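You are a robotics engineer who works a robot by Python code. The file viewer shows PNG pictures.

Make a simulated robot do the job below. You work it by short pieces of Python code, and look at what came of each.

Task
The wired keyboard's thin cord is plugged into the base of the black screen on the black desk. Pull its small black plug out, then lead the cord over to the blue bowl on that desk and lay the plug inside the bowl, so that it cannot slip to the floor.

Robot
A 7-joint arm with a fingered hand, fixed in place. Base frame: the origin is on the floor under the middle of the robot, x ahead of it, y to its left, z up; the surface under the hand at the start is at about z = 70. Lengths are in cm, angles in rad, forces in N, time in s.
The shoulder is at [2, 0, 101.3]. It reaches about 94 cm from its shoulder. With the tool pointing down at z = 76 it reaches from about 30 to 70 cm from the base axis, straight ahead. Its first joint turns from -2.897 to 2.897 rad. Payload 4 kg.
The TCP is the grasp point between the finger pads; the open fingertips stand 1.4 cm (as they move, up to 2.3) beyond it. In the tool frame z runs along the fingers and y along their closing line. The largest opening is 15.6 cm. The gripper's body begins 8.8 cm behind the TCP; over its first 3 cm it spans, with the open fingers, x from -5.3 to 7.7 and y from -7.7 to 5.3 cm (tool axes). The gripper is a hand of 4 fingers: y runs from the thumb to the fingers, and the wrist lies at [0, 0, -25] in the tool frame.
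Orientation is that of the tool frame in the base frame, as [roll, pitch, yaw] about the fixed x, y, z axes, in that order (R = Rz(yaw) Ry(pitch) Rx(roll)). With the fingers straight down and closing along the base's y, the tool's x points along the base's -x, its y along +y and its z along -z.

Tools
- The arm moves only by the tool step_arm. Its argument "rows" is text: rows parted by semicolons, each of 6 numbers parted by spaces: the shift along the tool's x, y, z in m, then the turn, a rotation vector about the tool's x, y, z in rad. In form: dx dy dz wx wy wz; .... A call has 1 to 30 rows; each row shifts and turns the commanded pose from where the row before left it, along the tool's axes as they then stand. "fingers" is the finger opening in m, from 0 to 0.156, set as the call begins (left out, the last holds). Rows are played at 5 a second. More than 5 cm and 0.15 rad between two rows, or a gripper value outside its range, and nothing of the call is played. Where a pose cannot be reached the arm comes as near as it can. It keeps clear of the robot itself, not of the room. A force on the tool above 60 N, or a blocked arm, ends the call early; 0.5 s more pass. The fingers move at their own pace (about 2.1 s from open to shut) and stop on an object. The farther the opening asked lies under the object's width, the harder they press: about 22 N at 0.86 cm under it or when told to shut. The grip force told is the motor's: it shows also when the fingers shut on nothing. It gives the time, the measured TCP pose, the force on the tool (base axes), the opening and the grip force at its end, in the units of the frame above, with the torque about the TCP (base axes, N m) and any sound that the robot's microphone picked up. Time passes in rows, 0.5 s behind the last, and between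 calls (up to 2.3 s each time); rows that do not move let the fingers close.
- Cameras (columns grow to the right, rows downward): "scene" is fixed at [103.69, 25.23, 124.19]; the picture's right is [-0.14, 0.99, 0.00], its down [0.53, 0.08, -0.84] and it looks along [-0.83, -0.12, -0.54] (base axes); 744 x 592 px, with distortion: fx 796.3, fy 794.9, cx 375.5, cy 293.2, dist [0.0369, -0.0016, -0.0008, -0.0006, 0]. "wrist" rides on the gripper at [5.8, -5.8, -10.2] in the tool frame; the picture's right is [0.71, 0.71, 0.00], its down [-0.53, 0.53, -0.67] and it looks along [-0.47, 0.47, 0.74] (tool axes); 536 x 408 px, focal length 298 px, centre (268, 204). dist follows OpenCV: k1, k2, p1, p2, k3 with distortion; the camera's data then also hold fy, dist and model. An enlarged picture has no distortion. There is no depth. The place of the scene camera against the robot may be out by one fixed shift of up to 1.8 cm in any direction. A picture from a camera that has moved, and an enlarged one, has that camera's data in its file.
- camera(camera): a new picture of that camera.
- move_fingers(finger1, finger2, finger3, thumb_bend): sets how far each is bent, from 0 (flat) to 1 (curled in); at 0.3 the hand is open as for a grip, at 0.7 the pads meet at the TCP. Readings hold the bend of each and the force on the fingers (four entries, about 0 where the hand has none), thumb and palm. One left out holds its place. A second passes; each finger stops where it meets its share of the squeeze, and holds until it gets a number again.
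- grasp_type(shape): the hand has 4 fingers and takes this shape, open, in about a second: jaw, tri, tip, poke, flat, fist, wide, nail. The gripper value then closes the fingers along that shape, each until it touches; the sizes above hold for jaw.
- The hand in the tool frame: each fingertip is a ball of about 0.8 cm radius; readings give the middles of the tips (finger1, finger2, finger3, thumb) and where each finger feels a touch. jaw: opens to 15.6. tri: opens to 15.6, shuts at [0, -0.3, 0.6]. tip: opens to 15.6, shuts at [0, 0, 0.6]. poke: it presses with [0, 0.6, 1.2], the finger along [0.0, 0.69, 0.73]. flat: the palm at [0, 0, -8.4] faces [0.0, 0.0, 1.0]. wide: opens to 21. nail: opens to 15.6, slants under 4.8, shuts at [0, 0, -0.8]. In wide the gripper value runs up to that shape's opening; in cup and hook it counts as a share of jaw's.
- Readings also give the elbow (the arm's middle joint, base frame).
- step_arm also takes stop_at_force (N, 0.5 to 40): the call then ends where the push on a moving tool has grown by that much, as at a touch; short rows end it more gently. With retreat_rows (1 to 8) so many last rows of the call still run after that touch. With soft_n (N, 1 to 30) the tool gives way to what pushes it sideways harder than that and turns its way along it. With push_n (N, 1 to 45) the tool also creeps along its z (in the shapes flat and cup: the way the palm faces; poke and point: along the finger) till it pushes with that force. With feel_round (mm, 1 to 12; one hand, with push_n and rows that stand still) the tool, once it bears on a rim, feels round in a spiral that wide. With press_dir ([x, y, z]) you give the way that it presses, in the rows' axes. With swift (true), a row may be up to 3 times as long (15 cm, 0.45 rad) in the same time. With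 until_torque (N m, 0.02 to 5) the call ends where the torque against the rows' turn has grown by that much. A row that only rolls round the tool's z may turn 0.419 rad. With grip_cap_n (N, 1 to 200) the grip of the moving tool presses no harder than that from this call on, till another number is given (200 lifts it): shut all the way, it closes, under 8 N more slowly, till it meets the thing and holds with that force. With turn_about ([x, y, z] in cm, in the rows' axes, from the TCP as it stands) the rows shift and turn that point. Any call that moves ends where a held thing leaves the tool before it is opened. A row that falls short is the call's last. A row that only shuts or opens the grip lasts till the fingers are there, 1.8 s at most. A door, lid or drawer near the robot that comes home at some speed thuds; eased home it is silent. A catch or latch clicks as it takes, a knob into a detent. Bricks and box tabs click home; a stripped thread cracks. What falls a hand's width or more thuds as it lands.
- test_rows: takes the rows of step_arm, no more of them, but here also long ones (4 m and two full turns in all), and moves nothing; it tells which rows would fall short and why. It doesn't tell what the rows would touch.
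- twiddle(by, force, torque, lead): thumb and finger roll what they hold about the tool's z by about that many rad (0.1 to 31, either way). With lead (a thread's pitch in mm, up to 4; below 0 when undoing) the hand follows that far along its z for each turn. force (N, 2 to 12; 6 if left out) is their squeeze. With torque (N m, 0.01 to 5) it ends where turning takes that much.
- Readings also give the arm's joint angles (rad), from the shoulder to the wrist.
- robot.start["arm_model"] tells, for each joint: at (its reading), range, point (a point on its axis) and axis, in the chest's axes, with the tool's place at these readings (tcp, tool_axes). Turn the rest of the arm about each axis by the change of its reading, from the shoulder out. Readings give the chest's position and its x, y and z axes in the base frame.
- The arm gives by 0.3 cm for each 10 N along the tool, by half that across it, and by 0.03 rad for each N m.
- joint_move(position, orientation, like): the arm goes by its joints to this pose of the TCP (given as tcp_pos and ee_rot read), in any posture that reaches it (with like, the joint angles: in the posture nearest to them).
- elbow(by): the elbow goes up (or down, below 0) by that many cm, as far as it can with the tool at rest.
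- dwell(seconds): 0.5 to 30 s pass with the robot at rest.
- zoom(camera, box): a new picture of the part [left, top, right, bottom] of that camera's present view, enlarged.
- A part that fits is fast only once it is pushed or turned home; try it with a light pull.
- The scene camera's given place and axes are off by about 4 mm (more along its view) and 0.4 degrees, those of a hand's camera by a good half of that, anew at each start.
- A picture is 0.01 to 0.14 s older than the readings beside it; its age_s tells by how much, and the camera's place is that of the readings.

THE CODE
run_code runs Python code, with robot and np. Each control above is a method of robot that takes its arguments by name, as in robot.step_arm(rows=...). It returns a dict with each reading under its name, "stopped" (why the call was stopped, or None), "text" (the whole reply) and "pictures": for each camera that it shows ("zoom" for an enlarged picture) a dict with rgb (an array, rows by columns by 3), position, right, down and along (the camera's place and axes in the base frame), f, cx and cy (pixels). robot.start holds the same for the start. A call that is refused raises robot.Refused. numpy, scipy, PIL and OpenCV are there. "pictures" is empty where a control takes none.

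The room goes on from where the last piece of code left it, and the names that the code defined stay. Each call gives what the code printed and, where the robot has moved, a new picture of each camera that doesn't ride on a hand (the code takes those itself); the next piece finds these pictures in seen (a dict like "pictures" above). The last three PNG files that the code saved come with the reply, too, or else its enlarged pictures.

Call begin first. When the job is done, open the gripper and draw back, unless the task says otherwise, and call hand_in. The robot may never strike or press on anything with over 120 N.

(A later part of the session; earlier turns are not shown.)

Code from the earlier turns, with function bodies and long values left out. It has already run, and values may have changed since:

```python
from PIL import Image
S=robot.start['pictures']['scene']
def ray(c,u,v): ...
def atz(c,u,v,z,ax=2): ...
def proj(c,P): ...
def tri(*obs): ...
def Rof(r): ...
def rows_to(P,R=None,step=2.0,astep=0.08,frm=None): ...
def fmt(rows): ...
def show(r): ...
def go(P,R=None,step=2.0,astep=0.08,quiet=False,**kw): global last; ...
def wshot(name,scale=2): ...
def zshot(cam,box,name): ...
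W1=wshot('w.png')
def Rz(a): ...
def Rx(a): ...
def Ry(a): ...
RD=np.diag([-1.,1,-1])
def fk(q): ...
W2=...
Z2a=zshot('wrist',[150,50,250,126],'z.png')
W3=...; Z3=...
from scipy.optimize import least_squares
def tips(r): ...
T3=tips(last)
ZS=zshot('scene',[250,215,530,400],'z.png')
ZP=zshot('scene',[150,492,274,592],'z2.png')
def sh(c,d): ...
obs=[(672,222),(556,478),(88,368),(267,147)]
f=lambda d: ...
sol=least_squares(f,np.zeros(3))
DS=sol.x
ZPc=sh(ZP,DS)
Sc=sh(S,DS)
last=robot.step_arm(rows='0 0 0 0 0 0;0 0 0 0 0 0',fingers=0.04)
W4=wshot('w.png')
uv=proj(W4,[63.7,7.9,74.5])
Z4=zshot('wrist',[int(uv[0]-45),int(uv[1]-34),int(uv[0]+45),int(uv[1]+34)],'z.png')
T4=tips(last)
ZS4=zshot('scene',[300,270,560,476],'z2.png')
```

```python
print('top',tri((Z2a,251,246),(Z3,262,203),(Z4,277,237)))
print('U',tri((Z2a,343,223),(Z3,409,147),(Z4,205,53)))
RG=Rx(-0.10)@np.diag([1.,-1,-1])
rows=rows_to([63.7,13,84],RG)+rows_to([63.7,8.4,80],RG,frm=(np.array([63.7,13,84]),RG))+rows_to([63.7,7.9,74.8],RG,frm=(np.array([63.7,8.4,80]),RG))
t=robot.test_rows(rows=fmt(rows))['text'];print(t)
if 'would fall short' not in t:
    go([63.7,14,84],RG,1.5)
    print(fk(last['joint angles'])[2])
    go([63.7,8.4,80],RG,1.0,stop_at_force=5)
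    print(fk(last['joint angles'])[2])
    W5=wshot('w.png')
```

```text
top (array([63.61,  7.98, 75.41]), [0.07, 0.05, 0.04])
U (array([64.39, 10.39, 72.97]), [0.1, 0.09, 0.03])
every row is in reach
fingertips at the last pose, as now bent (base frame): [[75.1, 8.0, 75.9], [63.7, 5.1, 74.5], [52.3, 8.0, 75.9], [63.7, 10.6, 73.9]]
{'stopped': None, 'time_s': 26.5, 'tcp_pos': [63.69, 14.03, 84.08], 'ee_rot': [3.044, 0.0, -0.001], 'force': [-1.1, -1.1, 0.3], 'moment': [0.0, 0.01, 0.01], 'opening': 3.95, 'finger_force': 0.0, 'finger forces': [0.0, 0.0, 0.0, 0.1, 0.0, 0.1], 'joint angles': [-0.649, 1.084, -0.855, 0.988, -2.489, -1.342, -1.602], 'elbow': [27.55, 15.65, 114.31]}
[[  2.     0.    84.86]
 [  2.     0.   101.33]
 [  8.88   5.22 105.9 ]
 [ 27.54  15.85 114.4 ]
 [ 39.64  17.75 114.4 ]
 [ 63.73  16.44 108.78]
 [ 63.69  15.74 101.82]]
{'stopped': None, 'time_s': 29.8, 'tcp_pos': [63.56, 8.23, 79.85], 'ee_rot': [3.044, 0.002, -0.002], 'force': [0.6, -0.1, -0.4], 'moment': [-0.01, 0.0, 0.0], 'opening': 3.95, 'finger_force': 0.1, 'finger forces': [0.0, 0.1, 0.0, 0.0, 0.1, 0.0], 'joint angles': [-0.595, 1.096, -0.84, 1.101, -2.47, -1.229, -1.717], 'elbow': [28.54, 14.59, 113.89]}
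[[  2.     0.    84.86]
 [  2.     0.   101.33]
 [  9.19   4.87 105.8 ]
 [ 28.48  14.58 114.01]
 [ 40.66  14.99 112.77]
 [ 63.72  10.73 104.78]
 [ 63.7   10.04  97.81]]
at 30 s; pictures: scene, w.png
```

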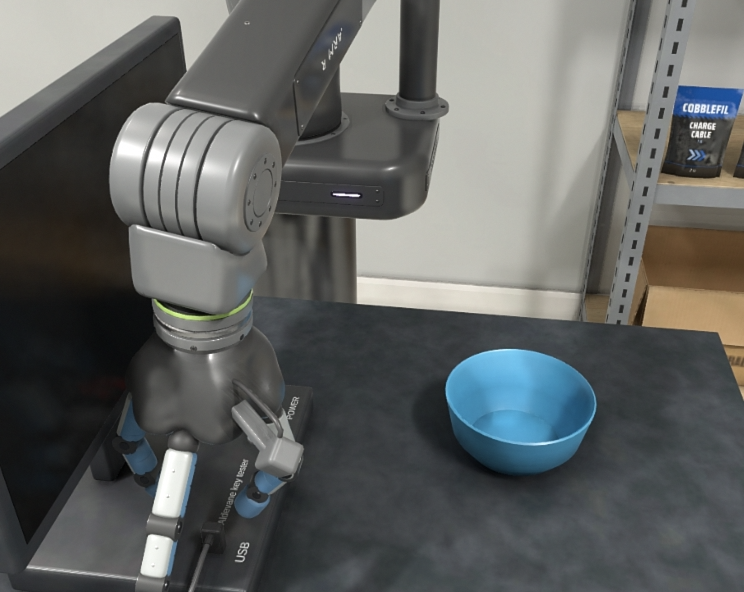

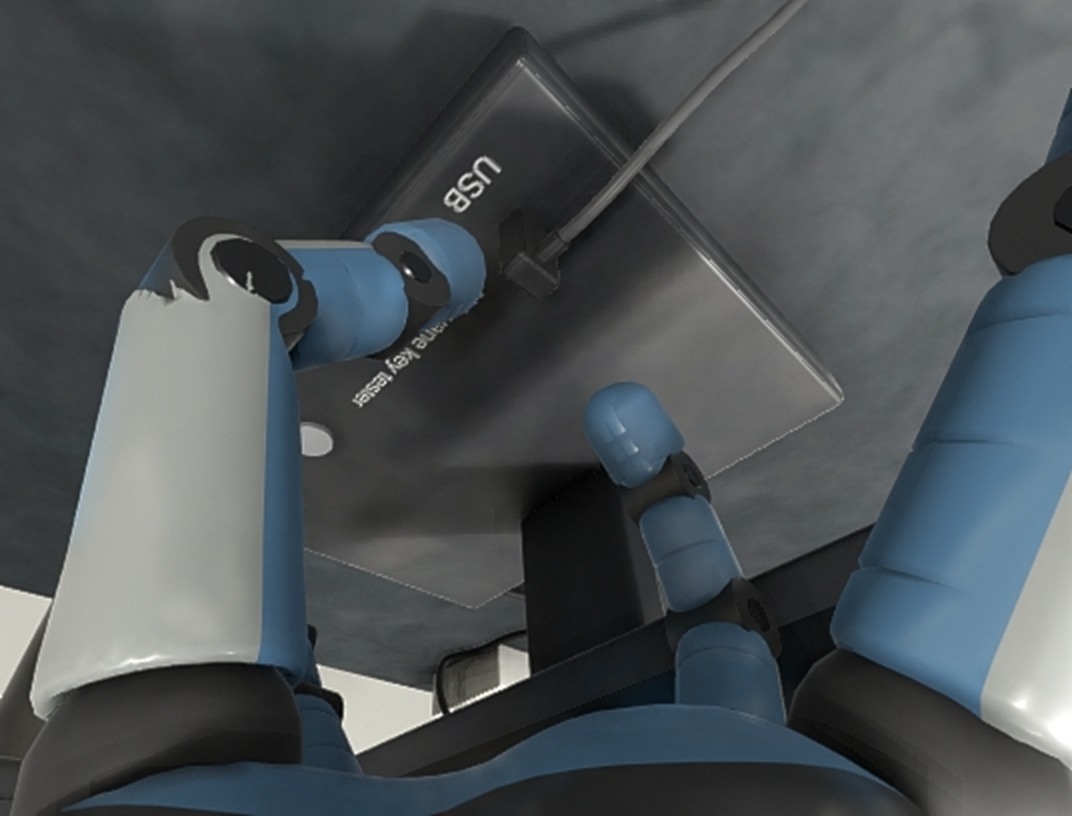

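```python
from PIL import ImageDraw
def mark(c,pts,name,gain=1.0):
    im=Image.fromarray(np.clip(c['rgb']*gain,0,255).astype('uint8')); d=ImageDraw.Draw(im)
    for P in pts:
        u,v=proj(c,P); d.ellipse([u-3,v-3,u+3,v+3],outline=(255,0,0))
    im.save(name)
Z5=zshot('wrist',[220,95,310,163],'z.png')
PT=np.array([63.61,7.98,75.41])
mark(Z5,[PT],'z.png',1.8)
Z5b=zshot('wrist',[170,95,360,255],'z2.png')
mark(Z5b,list(tips(last)[[1,3]]),'z2.png',1.3)
print(proj(Z5,PT))
```

```text
[271.9  246.75]
at 30 s; pictures: z.png, z2.png
```

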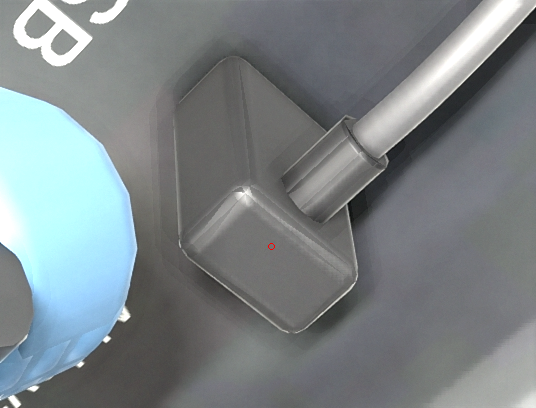

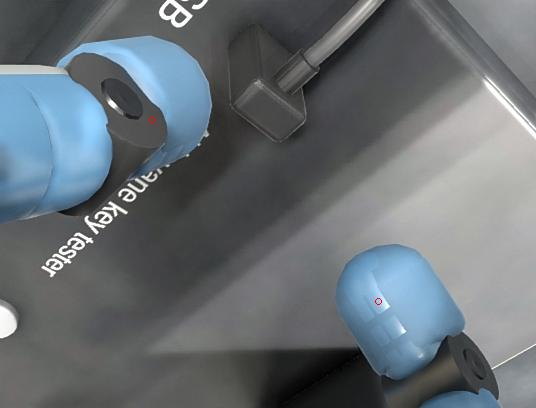

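```python
PT,e=tri((Z3,262,203),(Z4,277,237),(Z5,269,262),(Z2a,251,246));print(PT,e)
print([atz(Z5,*uv,PT[2]-0.05) for uv in [(178,246),(245,186),(360,278),(292,337)]])
zt=RG[:,2]
tgt=np.array([PT[0],PT[1],PT[2]-1.05])-0.6*zt;print(tgt)
go(tgt+[0,0,2.0],RG,0.7,stop_at_force=4,fingers=0.034)
print(last['fingertips'],tips(last))
Z6=zshot('wrist',[190,100,350,240],'z.png')
mark(Z6,list(tips(last)[[1,3]])+[PT],'z.png',1.4)
ZS6=zshot('scene',[120,442,306,592],'z2.png')
```

```text
[63.57  8.   75.51] [0.07, 0.06, 0.07, 0.07]
[array([63.05,  8.65, 75.46]), array([63.92,  8.63, 75.46]), array([63.95,  7.15, 75.46]), array([63.04,  7.15, 75.46])]
[63.57  8.06 75.06]
{'stopped': None, 'time_s': 31.5, 'tcp_pos': [63.74, 8.12, 76.98], 'ee_rot': [3.035, 0.003, 0.0], 'force': [0.4, -0.4, -0.2], 'moment': [0.03, 0.01, 0.03], 'opening': 3.23, 'finger_force': 0.1, 'finger forces': [0.0, 0.1, 0.0, 0.1, 0.1, 0.0], 'joint angles': [-0.593, 1.136, -0.826, 1.11, -2.457, -1.182, -1.719], 'elbow': [29.03, 14.71, 112.79]}
[[11.03, -0.02, -0.64], [0.05, 2.38, 0.58], [-10.95, -0.01, -0.77], [0.01, -2.57, 0.76]] [[74.77  8.21 77.58]
 [63.79  5.69 76.66]
 [52.79  8.21 77.78]
 [63.75 10.59 75.95]]
at 31 s; pictures: scene, z.png, z2.png
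```

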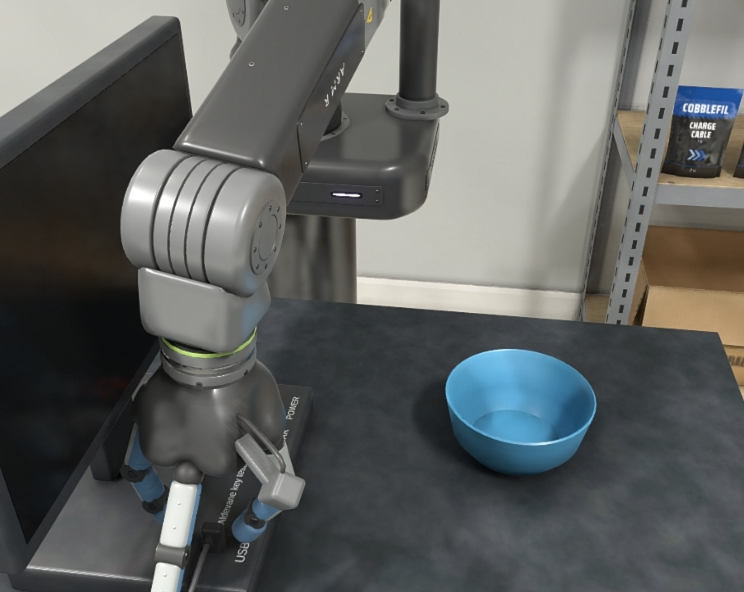

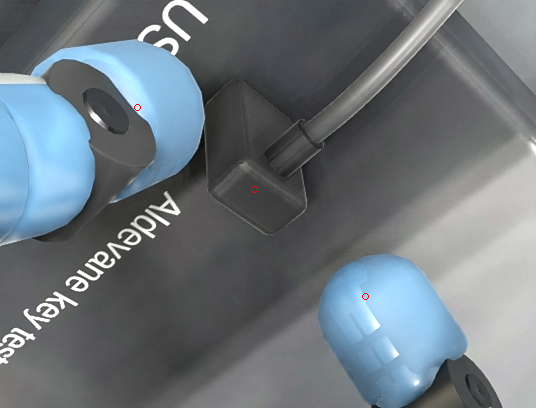

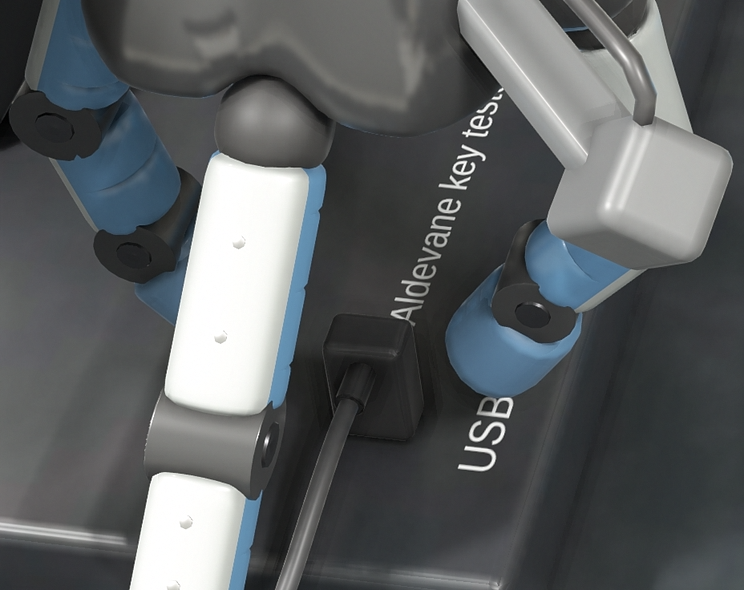

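```python
print(tri((Z3,262,203),(Z4,277,237),(Z5,269,262),(Z6,256,197)))
print([atz(Z6,*uv,75.46) for uv in [(206,190),(243,157),(307,206),(270,236)]])
go([63.55,8.03,75.05],RG,0.5,stop_at_force=4)
print(last['fingertips'],tips(last))
Z7=zshot('wrist',[190,100,350,240],'z.png')
T=tips(last)
mark(Z7,[T[1]+(T[3]-T[1])*s for s in np.linspace(0,1,11)]+[PT],'z.png',1.4)
ZS7=zshot('scene',[120,442,306,592],'z2.png')
```

```text
(array([63.56,  8.03, 75.57]), [0.07, 0.09, 0.06, 0.1])
[array([63.  ,  8.56, 75.46]), array([63.89,  8.57, 75.46]), array([63.88,  7.06, 75.46]), array([62.99,  7.05, 75.46])]
{'stopped': None, 'time_s': 33.0, 'tcp_pos': [63.48, 8.14, 75.11], 'ee_rot': [3.045, -0.004, -0.003], 'force': [-0.2, -0.6, -0.5], 'moment': [-0.02, 0.02, 0.01], 'opening': 3.23, 'finger_force': 0.1, 'finger forces': [0.1, 0.0, 0.0, 0.0, 0.0, 0.0], 'joint angles': [-0.59, 1.152, -0.81, 1.134, -2.438, -1.136, -1.733], 'elbow': [29.31, 14.81, 112.41]}
[[11.12, -0.02, -0.79], [0.05, 2.38, 0.58], [-10.95, -0.01, -0.77], [0.01, -2.57, 0.76]] [[74.6   8.2  75.94]
 [63.52  5.72 74.76]
 [52.53  8.26 75.83]
 [63.5  10.62 74.11]]
at 33 s; pictures: scene, z.png, z2.png
```

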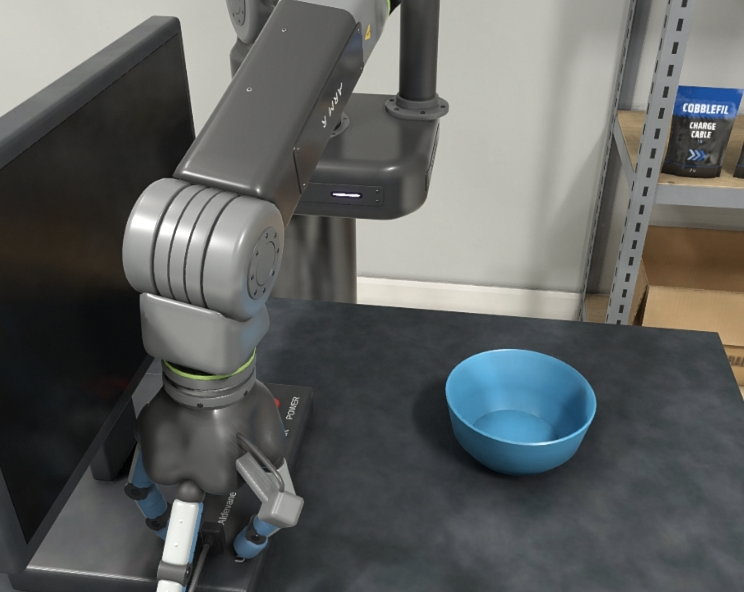

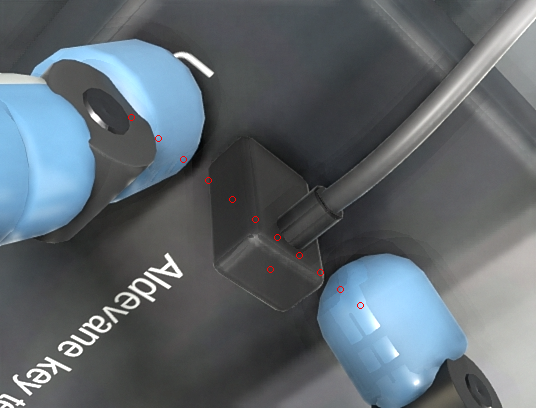

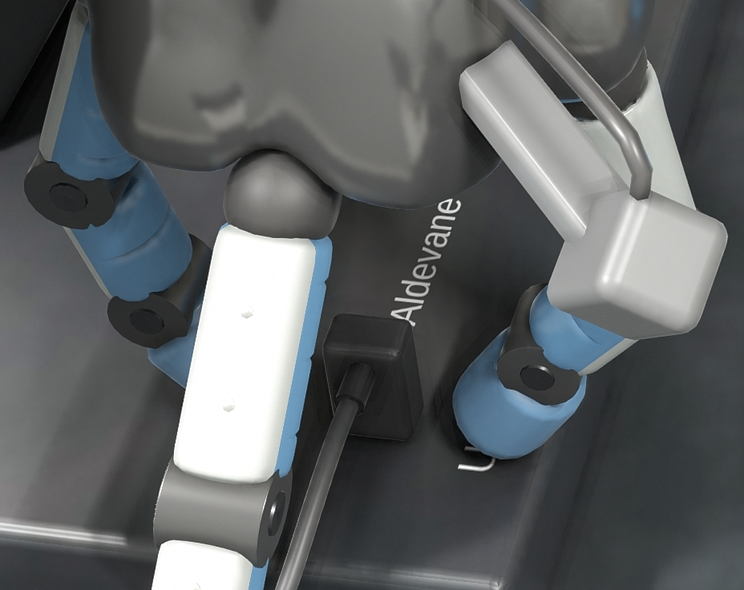

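```python
go(np.array(last['tcp_pos'])+[0.02,-0.2,-0.05],None,0.5,stop_at_force=4)
last=robot.step_arm(rows='0 0 0 0 0 0;0 0 0 0 0 0;0 0 0 0 0 0;0 0 0 0 0 0',fingers=0.0,grip_cap_n=18)
print(last['text']);print(tips(last))
Z8=zshot('wrist',[190,100,350,240],'z.png')
mark(Z8,[],'z.png',1.4)
ZS8=zshot('scene',[120,442,306,592],'z2.png')
```

```text
{'stopped': None, 'time_s': 33.8, 'tcp_pos': [63.56, 7.77, 75.04], 'ee_rot': [3.045, -0.004, -0.003], 'force': [-0.7, 0.2, 0.7], 'moment': [-0.03, -0.02, 0.03], 'opening': 3.23, 'finger_force': 0.1, 'finger forces': [0.1, 0.0, 0.1, 0.0, 0.0, 0.1], 'joint angles': [-0.586, 1.154, -0.81, 1.134, -2.438, -1.134, -1.737], 'elbow': [29.16, 14.63, 111.96]}
time_s: 37.1
tcp_pos: [63.56, 7.82, 75.01]
ee_rot: [3.046, -0.004, -0.003]
force: [-0.6, 0.8, 0.0]
mean force: [0.17, 0.59, 0.1]
moment: [0.03, 0.01, 0.02]
opening: 1.26
finger_force: 17.3
shape: tip
bend: [0.25, 0.69, 0.26, 0.66]
finger forces: [0.1, 14.8, 0.0, 0.1, 16.5, 0.0]
fingertips: [[9.22, -0.05, 0.4], [-0.08, 1.1, 0.62], [-9.05, 0.05, 0.41], [0.08, -1.54, 0.59]]
touch: [-, [0.04, 0.6, 0.4], -, [-0.02, -1.04, 0.64]]
joint angles: [-0.588, 1.154, -0.808, 1.134, -2.438, -1.134, -1.737]
elbow: [29.16, 14.63, 111.96]
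joints allow a turn about the tool's z of: [4.887, -1.396]
chest position: [0.01, 0.03, 101.33]
chest axes: [[1.0, 0.0, 0.0], [0.0, 1.0, 0.0], [0.0, 0.0, 1.0]]
[[72.78  7.8  74.64]
 [63.48  6.67 74.5 ]
 [54.51  7.76 74.57]
 [63.65  9.3  74.28]]
at 37 s; pictures: scene, z.png, z2.png
```

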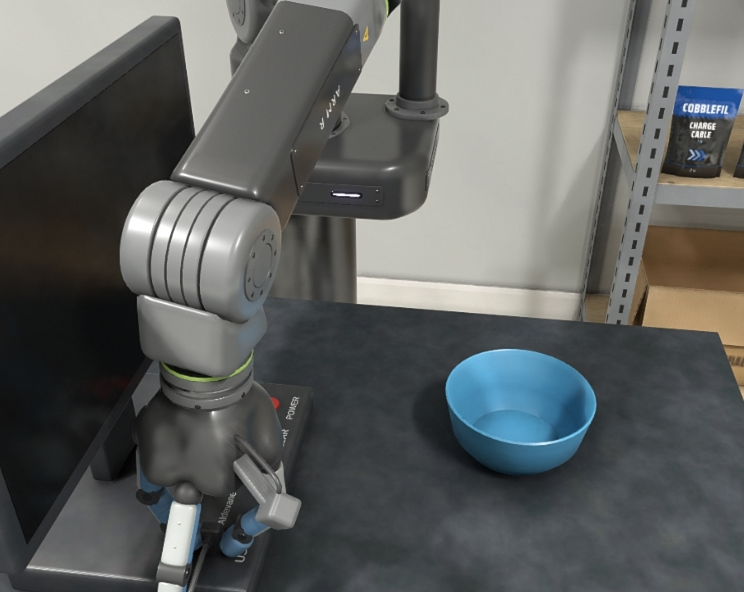

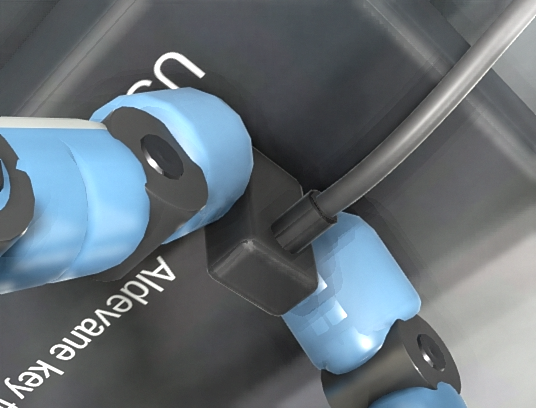

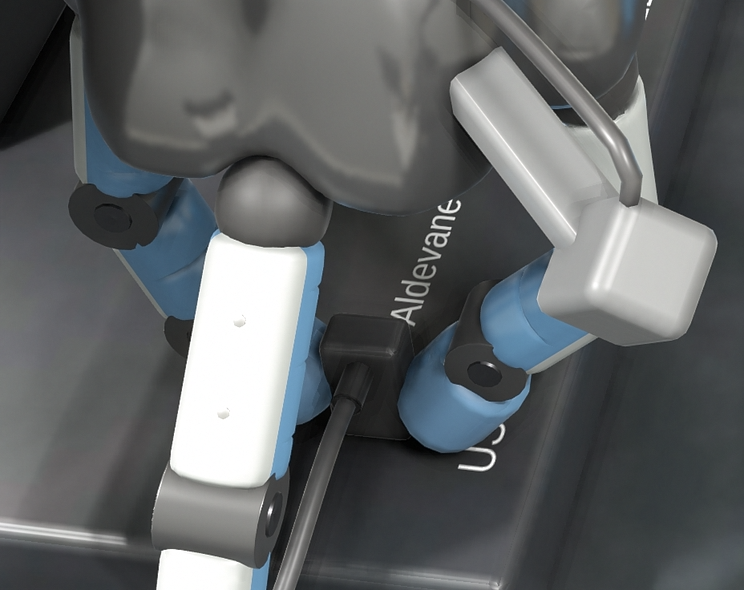

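```python
for i in range(4):
    d=Rof(last).T@np.array([0,0,0.002])
    last=robot.step_arm(rows=fmt([list(d)+[0,0,0]]*3),stop_at_force=22,grip_cap_n=22)
    print({k:last.get(k) for k in ['stopped','tcp_pos','force','moment','opening','finger forces','touch']}, [l for l in last['text'].split('\n') if 'sound' in l or 'heard' in l])
    if last['stopped'] or last['opening']<0.9: break
Z9=zshot('wrist',[190,80,380,240],'z.png')
mark(Z9,[],'z.png',1.4)
ZS9=zshot('scene',[120,442,306,592],'z2.png')
```

```text
{'stopped': None, 'tcp_pos': [63.46, 7.9, 75.33], 'force': [0.5, 0.7, -11.9], 'moment': [-0.01, -0.03, 0.01], 'opening': 1.25, 'finger forces': [0.0, 16.7, 0.0, 0.0, 17.6, 0.0], 'touch': [None, [-0.02, 0.68, 0.47], None, [0.04, -0.99, 0.59]]} []
{'stopped': None, 'tcp_pos': [63.62, 7.91, 76.46], 'force': [0.2, 1.4, -1.1], 'moment': [0.02, 0.04, -0.02], 'opening': 1.3, 'finger forces': [0.0, 19.8, 0.1, 0.0, 21.1, 0.0], 'touch': [None, [-0.01, 0.74, 0.48], None, [0.01, -0.99, 0.57]]} []
{'stopped': None, 'tcp_pos': [63.46, 7.88, 76.99], 'force': [-1.0, 0.2, 0.2], 'moment': [0.03, 0.02, 0.02], 'opening': 1.3, 'finger forces': [0.1, 20.3, 0.0, 0.1, 20.3, 0.0], 'touch': [None, [0.01, 0.67, 0.59], None, [0.04, -1.04, 0.61]]} ['heard: pop']
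{'stopped': None, 'tcp_pos': [63.55, 7.9, 77.39], 'force': [-0.5, -0.2, 0.3], 'moment': [-0.03, -0.01, 0.02], 'opening': 1.3, 'finger forces': [0.0, 20.2, 0.0, 0.1, 20.3, 0.0], 'touch': [None, [0.03, 0.64, 0.55], None, [-0.03, -1.01, 0.66]]} []
at 42 s; pictures: scene, z.png, z2.png
```

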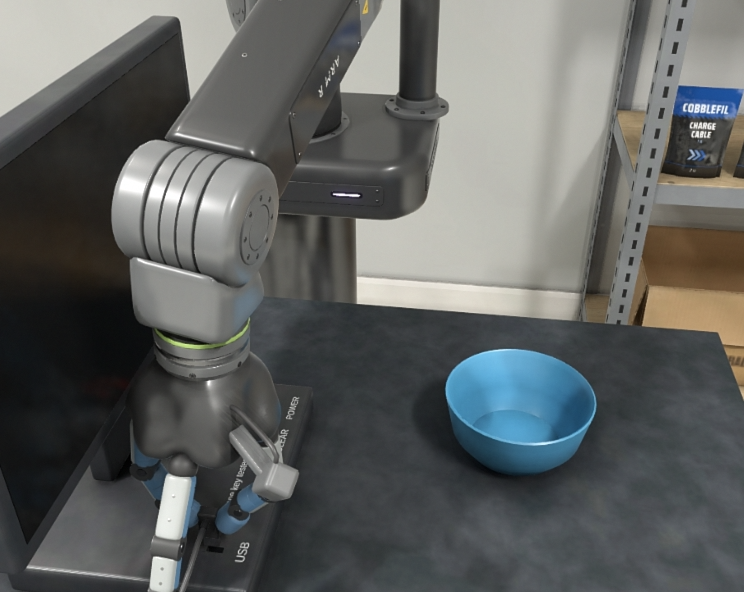

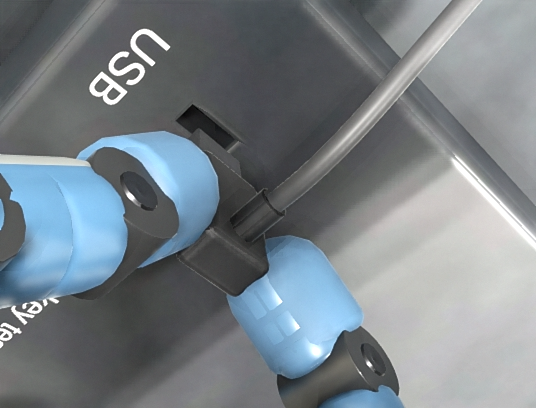

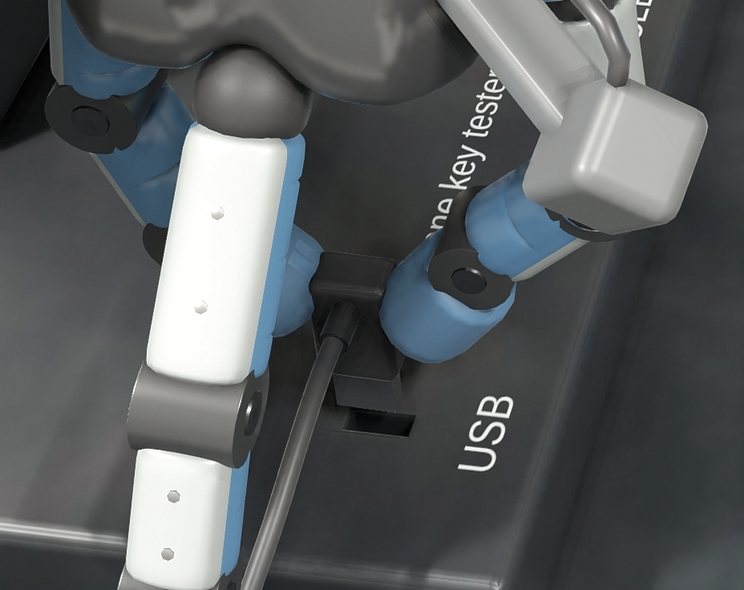

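```python
R0=np.diag([1.,-1,-1])
go([63.5,9.5,81],RG,1.0,stop_at_force=5)
go([57,19,84],Rz(-0.3)@R0,1.5,stop_at_force=4)
print(last['text'])
W10=wshot('w.png')
ZB=zshot('scene',[420,325,620,485],'z.png')
```

```text
{'stopped': None, 'time_s': 44.4, 'tcp_pos': [63.5, 9.62, 81.28], 'ee_rot': [3.041, 0.003, 0.007], 'force': [0.7, -0.9, -0.2], 'moment': [0.01, 0.01, 0.02], 'opening': 1.3, 'finger_force': 21.8, 'finger forces': [0.0, 20.6, 0.0, 0.0, 20.4, 0.0], 'joint angles': [-0.616, 1.079, -0.845, 1.093, -2.48, -1.253, -1.702], 'elbow': [27.82, 15.1, 114.76]}
{'stopped': None, 'time_s': 49.8, 'tcp_pos': [56.97, 19.02, 83.86], 'ee_rot': [3.141, -0.002, -0.302], 'force': [-0.6, 0.2, -0.6], 'moment': [0.01, 0.0, -0.01], 'opening': 1.3, 'finger_force': 21.7, 'finger forces': [0.0, 20.4, 0.0, 0.1, 20.4, 0.0], 'joint angles': [-0.876, 0.923, -0.895, 1.342, -2.417, -1.213, -1.34], 'elbow': [21.89, 19.44, 119.13]}
time_s: 49.8
tcp_pos: [56.97, 19.02, 83.86]
ee_rot: [3.141, -0.002, -0.302]
force: [-0.6, 0.2, -0.6]
moment: [0.01, 0.0, -0.01]
opening: 1.3
finger_force: 21.7
shape: tip
bend: [0.27, 0.69, 0.27, 0.66]
finger forces: [0.0, 20.4, 0.0, 0.1, 20.4, 0.0]
fingertips: [[8.96, 0.0, 0.49], [0.07, 1.1, 0.57], [-9.02, -0.11, 0.49], [-0.01, -1.39, 0.52]]
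touch: [-, [0.1, 0.58, 0.48], -, [0.04, -0.99, 0.6]]
joint angles: [-0.876, 0.923, -0.895, 1.342, -2.417, -1.213, -1.34]
elbow: [21.89, 19.44, 119.13]
joints allow a turn about the tool's z of: [4.538, -1.92]
chest position: [0.01, 0.03, 101.33]
chest axes: [[1.0, 0.0, 0.0], [0.0, 1.0, 0.0], [0.0, 0.0, 1.0]]
at 50 s; pictures: scene, w.png, z.png
```

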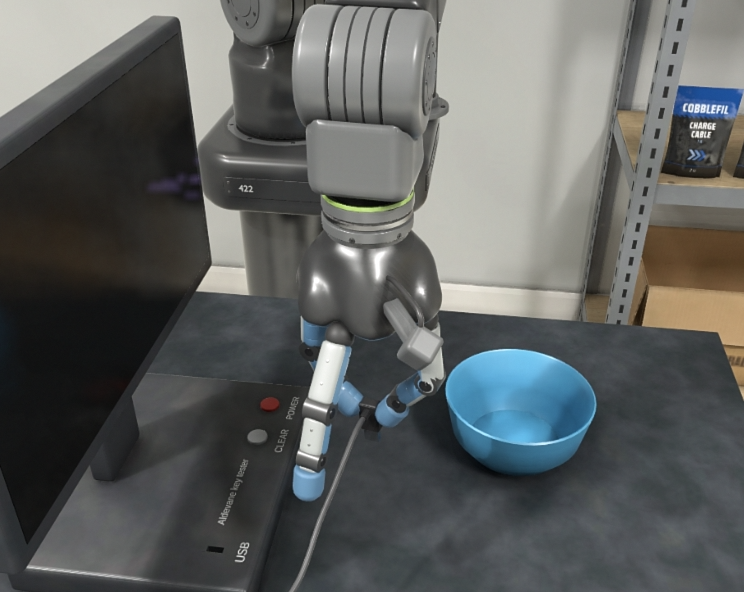

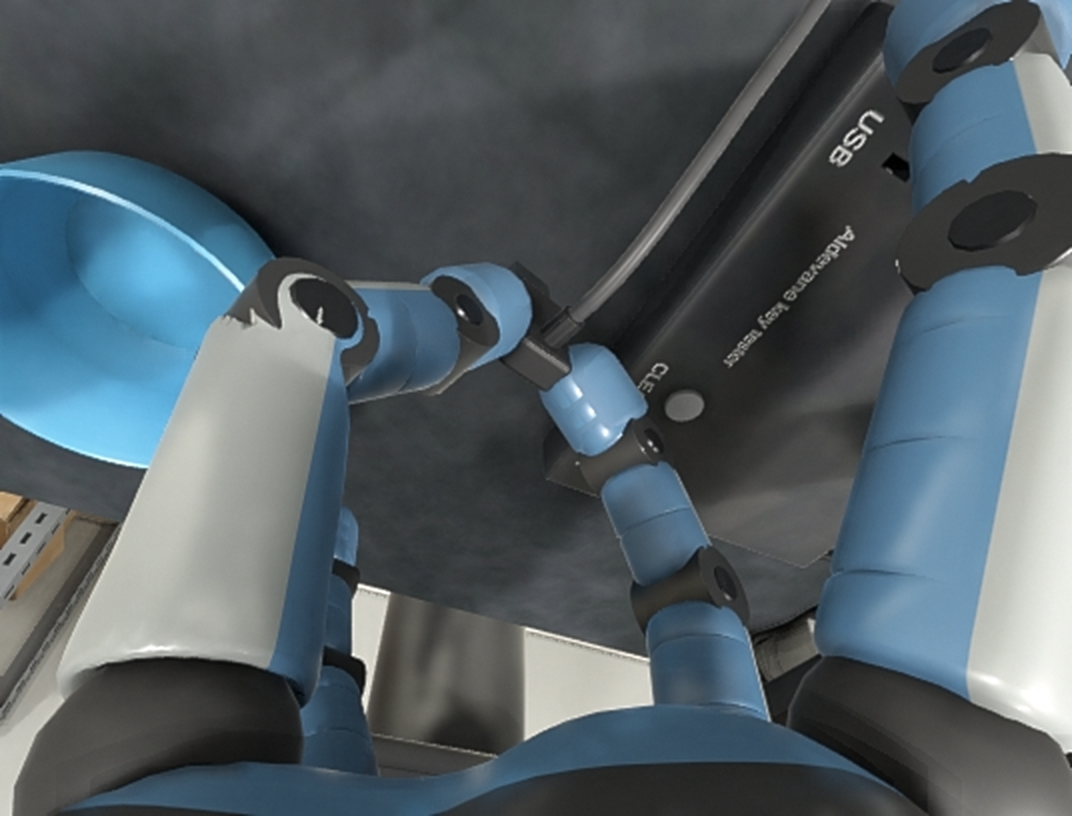

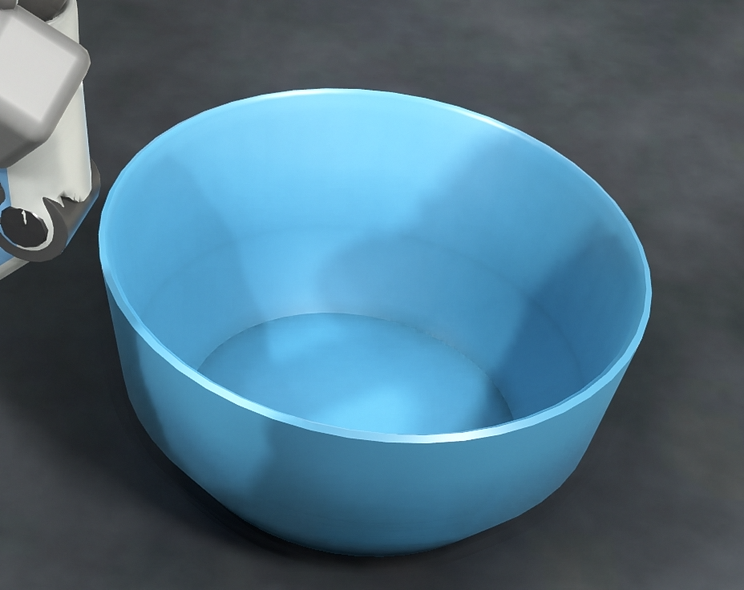

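```python
def f(d):
    r=[(proj(sh(ZS,d),t)-o)/ZS['f']*60 for t,o in zip(T3,obs)]
    r+=[2*(proj(sh(ZP,d),P)-o)/ZP['f']*60 for P,o in [([63.56,8.0,75.5],(370,207)),([64.39,10.39,72.97],(560,400))]]
    return np.concatenate(r)
sol=least_squares(f,np.zeros(3));DS2=sol.x;print(DS2,sol.fun)
for D in (DS2,np.array([-.8,1.2,-.9])):
    ZBc=sh(ZB,D)
    rim=[(ZBc,u,v) for u,v in [(99,240),(160,135),(330,89),(520,130),(651,290),(600,388),(420,442),(250,410),(140,328)]]
    rim+=[(W4,u/2,v/2) for u,v in [(28,170),(60,103),(125,87),(200,107),(280,160),(325,225),(60,260),(110,312)]]
    rim+=[(W10,u/2,v/2) for u,v in [(10,170),(100,187),(200,243),(50,441),(140,466)]]
    rim+=[(W1,u/2,v/2) for u,v in [(817,255),(870,321)]]
    def g(x,pts): return [np.linalg.norm(atz(c,u,v,x[2])[:2]-x[:2])-x[3] for c,u,v in pts]
    s=least_squares(g,[45,31,76,6.7],args=(rim,));print('rim',s.x,s.fun)
    bot=[(ZBc,u,v) for u,v in [(200,368),(250,326),(330,313),(430,332),(490,375),(512,415)]]
    bot+=[(W4,u/2,v/2) for u,v in [(152,160),(165,125),(160,200)]]+[(W10,u/2,v/2) for u,v in [(67,240),(80,285),(130,325),(80,205)]]
    s2=least_squares(g,[45,31,70.5,4],args=(bot,));print('bot',s2.x,s2.fun)
```

```text
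[-0.29  1.14 -0.54] [-0.22  0.07 -0.05 -0.22  0.36  0.    0.22  0.01  0.07 -0.07 -0.24  0.16]
rim [44.89 31.24 75.93  6.82] [-0.21 -0.01  0.22  0.39  0.27  0.1  -0.12 -0.21 -0.39 -0.13  0.01 -0.03
 -0.15 -0.09 -0.03 -0.15 -0.04 -0.14  0.05  0.13 -0.21 -0.2   1.03 -0.08]
bot [44.41 31.35 69.99  4.16] [-0.02  0.08  0.08  0.3   0.33  0.28 -0.15  0.18 -0.25 -0.21 -0.09 -0.39
 -0.14]
rim [44.95 31.24 76.01  6.78] [-0.25 -0.02  0.23  0.4   0.25  0.07 -0.17 -0.27 -0.44 -0.12  0.02 -0.01
 -0.13 -0.06 -0.   -0.13 -0.02 -0.12  0.09  0.18 -0.23 -0.2   1.07 -0.13]
bot [44.44 31.35 70.09  4.13] [-0.04  0.09  0.11  0.33  0.36  0.3  -0.15  0.2  -0.26 -0.24 -0.13 -0.43
 -0.14]
at 50 s; pictures: none, as the robot has not moved
```

```python
RB=Rz(-0.1)@R0
t=robot.test_rows(rows=fmt(rows_to([45,31.2,84],RB)+rows_to([43,32,73],RB,frm=(np.array([45,31.2,84]),RB))))['text'];print(t)
if 'would fall short' not in t:
    go([53,26,84],RB,1.5,stop_at_force=4)
    if not last['stopped']: go([45,31.2,84],RB,1.5,stop_at_force=4)
    last=robot.dwell(seconds=2);print(last['text'])
    W11=wshot('w.png')
```

```text
every row is in reach
fingertips at the last pose, as now bent (base frame): [[52.0, 31.0, 72.5], [43.1, 30.8, 72.4], [34.1, 32.8, 72.5], [43.2, 33.3, 72.5]]
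{'stopped': None, 'time_s': 53.5, 'tcp_pos': [52.99, 25.93, 84.06], 'ee_rot': [3.141, -0.004, -0.102], 'force': [-0.4, -1.3, 0.0], 'moment': [-0.01, 0.02, 0.03], 'opening': 1.3, 'finger_force': 21.5, 'finger forces': [0.0, 20.4, 0.0, 0.0, 20.4, 0.0], 'joint angles': [-1.016, 0.88, -0.862, 1.396, -2.459, -1.175, -1.395], 'elbow': [18.45, 21.1, 120.12]}
{'stopped': None, 'time_s': 58.0, 'tcp_pos': [45.01, 31.1, 83.83], 'ee_rot': [-3.138, 0.006, -0.102], 'force': [0.3, 0.3, 0.1], 'moment': [-0.04, -0.02, 0.0], 'opening': 1.3, 'finger_force': 22.1, 'finger forces': [0.0, 20.4, 0.0, 0.0, 20.4, 0.0], 'joint angles': [-1.258, 0.784, -0.902, 1.592, -2.466, -1.107, -1.29], 'elbow': [12.23, 22.48, 122.79]}
time_s: 60.0
tcp_pos: [45.0, 31.13, 83.82]
ee_rot: [-3.137, 0.005, -0.1]
force: [-0.2, 0.0, -0.5]
mean force: [0.21, -0.13, -0.2]
moment: [0.01, 0.02, 0.0]
opening: 1.3
finger_force: 22.1
shape: tip
bend: [0.27, 0.69, 0.27, 0.66]
finger forces: [0.0, 20.4, 0.1, 0.1, 20.4, 0.0]
fingertips: [[8.96, 0.0, 0.49], [-0.02, 1.11, 0.58], [-9.02, -0.11, 0.49], [-0.01, -1.39, 0.52]]
touch: [-, [-0.05, 0.63, 0.52], -, [-0.08, -1.05, 0.61]]
joint angles: [-1.258, 0.784, -0.902, 1.592, -2.466, -1.107, -1.29]
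elbow: [12.23, 22.48, 122.79]
chest position: [0.01, 0.03, 101.33]
chest axes: [[1.0, 0.0, 0.0], [0.0, 1.0, 0.0], [0.0, 0.0, 1.0]]
at 60 s; pictures: scene, w.png
```

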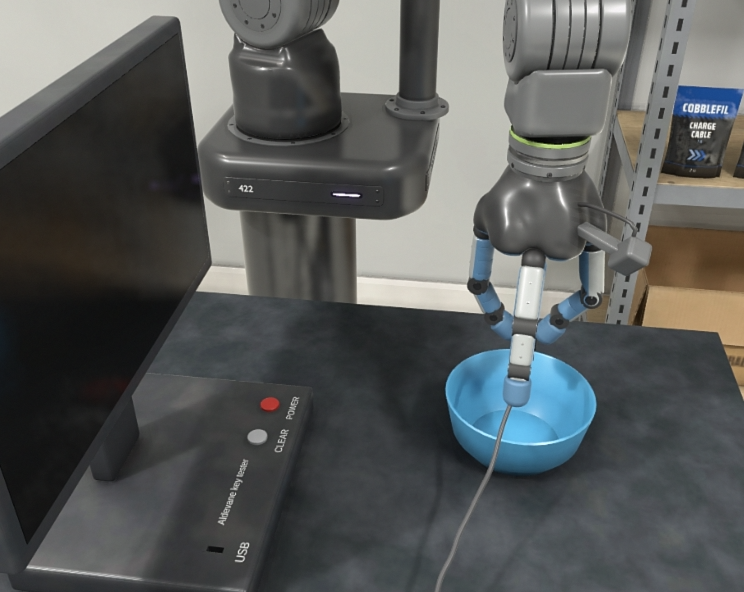

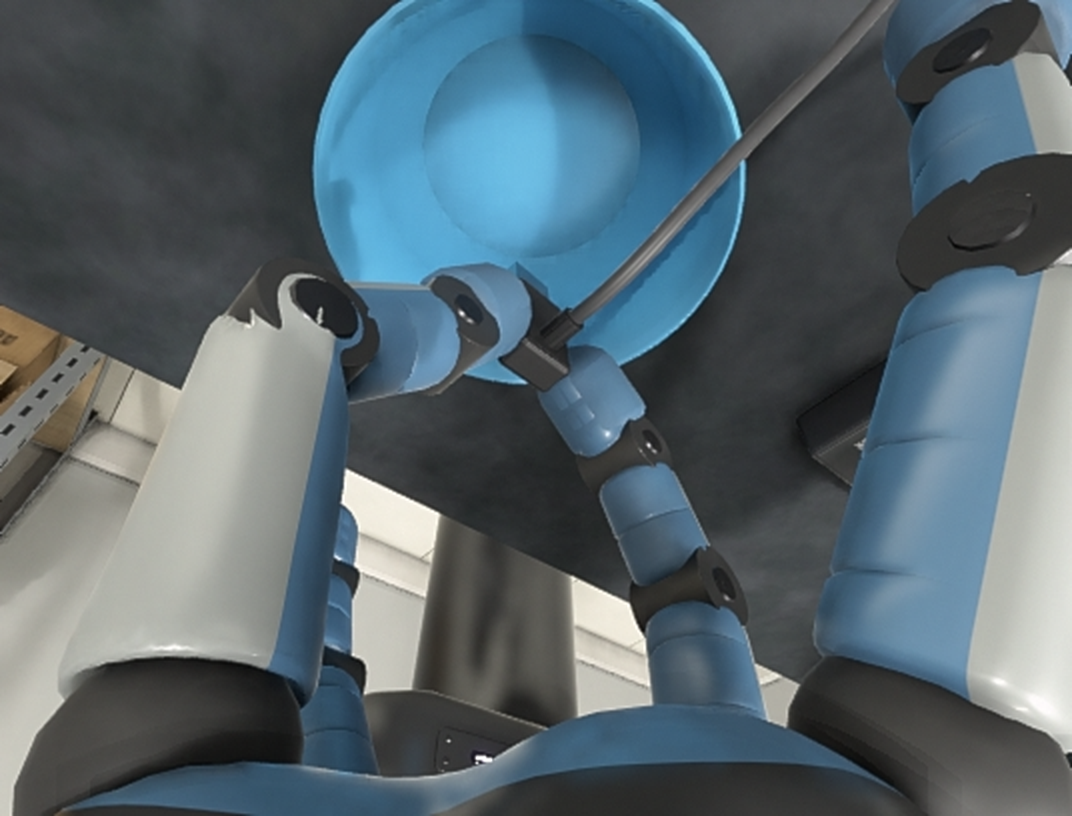

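```python
rim2=[(W11,u/2,v/2) for u,v in [(314,180),(335,80),(400,2),(655,2),(715,70),(746,170),(715,285),(640,355),(500,383),(340,270)]]
rimall=rim2+[r for r in rim[:-2]]
s=least_squares(g,[45,31,76,6.7],args=(rimall,));print('rim',s.x,s.fun)
s=least_squares(g,[45,31,76,6.7],args=(rim2+rim[9:-2],));print('rim wrist only',s.x,s.fun)
bot2=[(W11,u/2,v/2) for u,v in [(424,145),(455,65),(530,34),(605,65),(640,145),(605,228),(535,257),(455,225)]]
s2=least_squares(g,[45,31,70.5,4],args=(bot2+bot[6:],));print('bot',s2.x,s2.fun)
RB=Rz(0.45)@R0
go([40,32,84],Rz(0.1)@R0,1.5,stop_at_force=3)
go([44.8,31.2,80.5],RB,1.0,stop_at_force=3)
W12=wshot('w.png')
```

```text
rim [45.01 31.29 76.13  6.7 ] [-0.05 -0.1  -0.11 -0.1  -0.12 -0.01  0.08  0.06  0.15 -0.03 -0.12  0.04
  0.22  0.36  0.26  0.12 -0.04 -0.11 -0.28 -0.13  0.02  0.02 -0.07  0.03
  0.11 -0.14 -0.01 -0.06  0.18  0.31 -0.28 -0.19]
rim wrist only [44.81 31.15 75.8   6.81] [-0.02 -0.03 -0.01 -0.   -0.04  0.04  0.07  0.01  0.07 -0.05  0.03  0.14
  0.07 -0.1  -0.08 -0.07 -0.01  0.06 -0.08  0.06  0.07 -0.04 -0.11]
bot [44.77 31.13 70.    4.27] [-0.06  0.01  0.01  0.01  0.04  0.01 -0.02 -0.    0.04  0.19  0.04 -0.1
  0.17 -0.1  -0.23]
{'stopped': None, 'time_s': 62.5, 'tcp_pos': [39.94, 32.04, 84.09], 'ee_rot': [3.141, 0.001, 0.1], 'force': [-0.3, 0.5, -0.6], 'moment': [0.0, 0.02, 0.0], 'opening': 1.2, 'finger_force': 22.3, 'finger forces': [0.0, 20.0, 0.0, 0.0, 19.9, 0.1], 'joint angles': [-1.384, 0.674, -0.894, 1.742, -2.536, -1.028, -1.401], 'elbow': [9.05, 21.26, 125.51]}
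{'stopped': None, 'time_s': 65.5, 'tcp_pos': [44.88, 31.2, 80.55], 'ee_rot': [3.139, 0.005, 0.453], 'force': [-0.8, -0.4, -1.0], 'moment': [0.0, 0.01, 0.03], 'opening': 1.21, 'finger_force': 22.4, 'finger forces': [0.0, 20.4, 0.0, 0.0, 20.4, 0.0], 'joint angles': [-1.176, 0.778, -0.756, 1.609, -2.538, -1.005, -1.794], 'elbow': [13.82, 21.66, 122.68]}
at 66 s; pictures: scene, w.png
```

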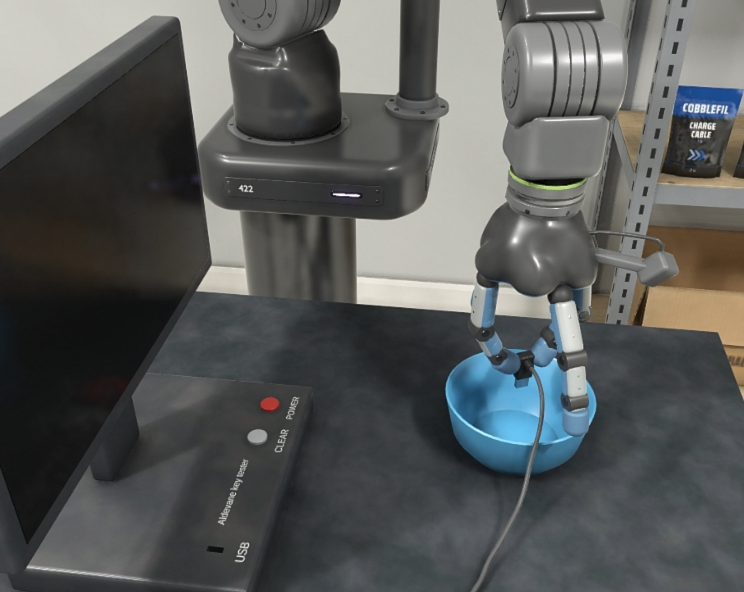

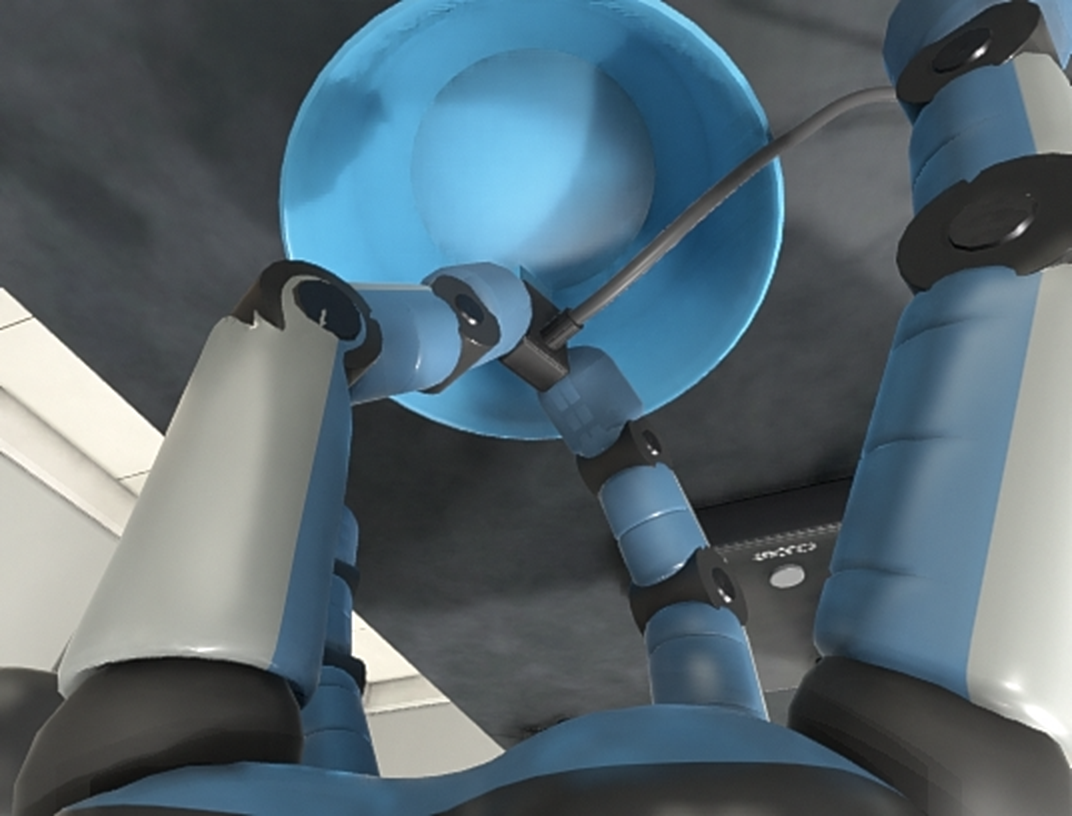

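```python
go([44.8,31.15,76.5],RB,0.8,stop_at_force=3)
last=robot.move_fingers(finger1=0.0,finger3=0.0);print(last['text']);print(tips(last))
W13=wshot('w.png')
ZB2=zshot('scene',[400,290,650,490],'z.png')
```

```text
{'stopped': None, 'time_s': 67.7, 'tcp_pos': [44.64, 31.21, 76.51], 'ee_rot': [3.135, -0.006, 0.45], 'force': [-0.4, 0.4, -0.6], 'moment': [0.0, 0.0, -0.04], 'opening': 1.21, 'finger_force': 22.3, 'finger forces': [0.0, 20.5, 0.1, 0.0, 20.5, 0.0], 'joint angles': [-1.155, 0.836, -0.71, 1.63, -2.496, -0.92, -1.817], 'elbow': [14.7, 22.88, 121.08]}
time_s: 68.6
tcp_pos: [44.63, 31.21, 76.5]
ee_rot: [3.135, -0.006, 0.45]
force: [0.8, -1.3, 0.5]
mean force: [0.34, 0.04, 0.02]
moment: [-0.02, 0.01, 0.01]
opening: 9.98
finger_force: 20.6
shape: fingers
bend: [0.07, 0.69, 0.06, 0.66]
finger forces: [0.0, 20.7, 0.0, 0.0, 20.6, 0.0]
fingertips: [[11.23, 0.01, -1.0], [-0.01, 1.14, 0.55], [-11.28, -0.03, -1.09], [0.07, -1.39, 0.63]]
touch: [-, [0.05, 0.64, 0.4], -, [0.03, -1.04, 0.56]]
joint angles: [-1.155, 0.836, -0.71, 1.63, -2.496, -0.92, -1.817]
elbow: [14.7, 22.88, 121.08]
chest position: [0.01, 0.03, 101.33]
chest axes: [[1.0, 0.0, 0.0], [0.0, 1.0, 0.0], [0.0, 0.0, 1.0]]
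[[54.74 36.09 77.57]
 [45.12 30.18 75.96]
 [34.45 26.33 77.52]
 [44.09 32.49 75.86]]
at 69 s; pictures: scene, w.png, z.png
```

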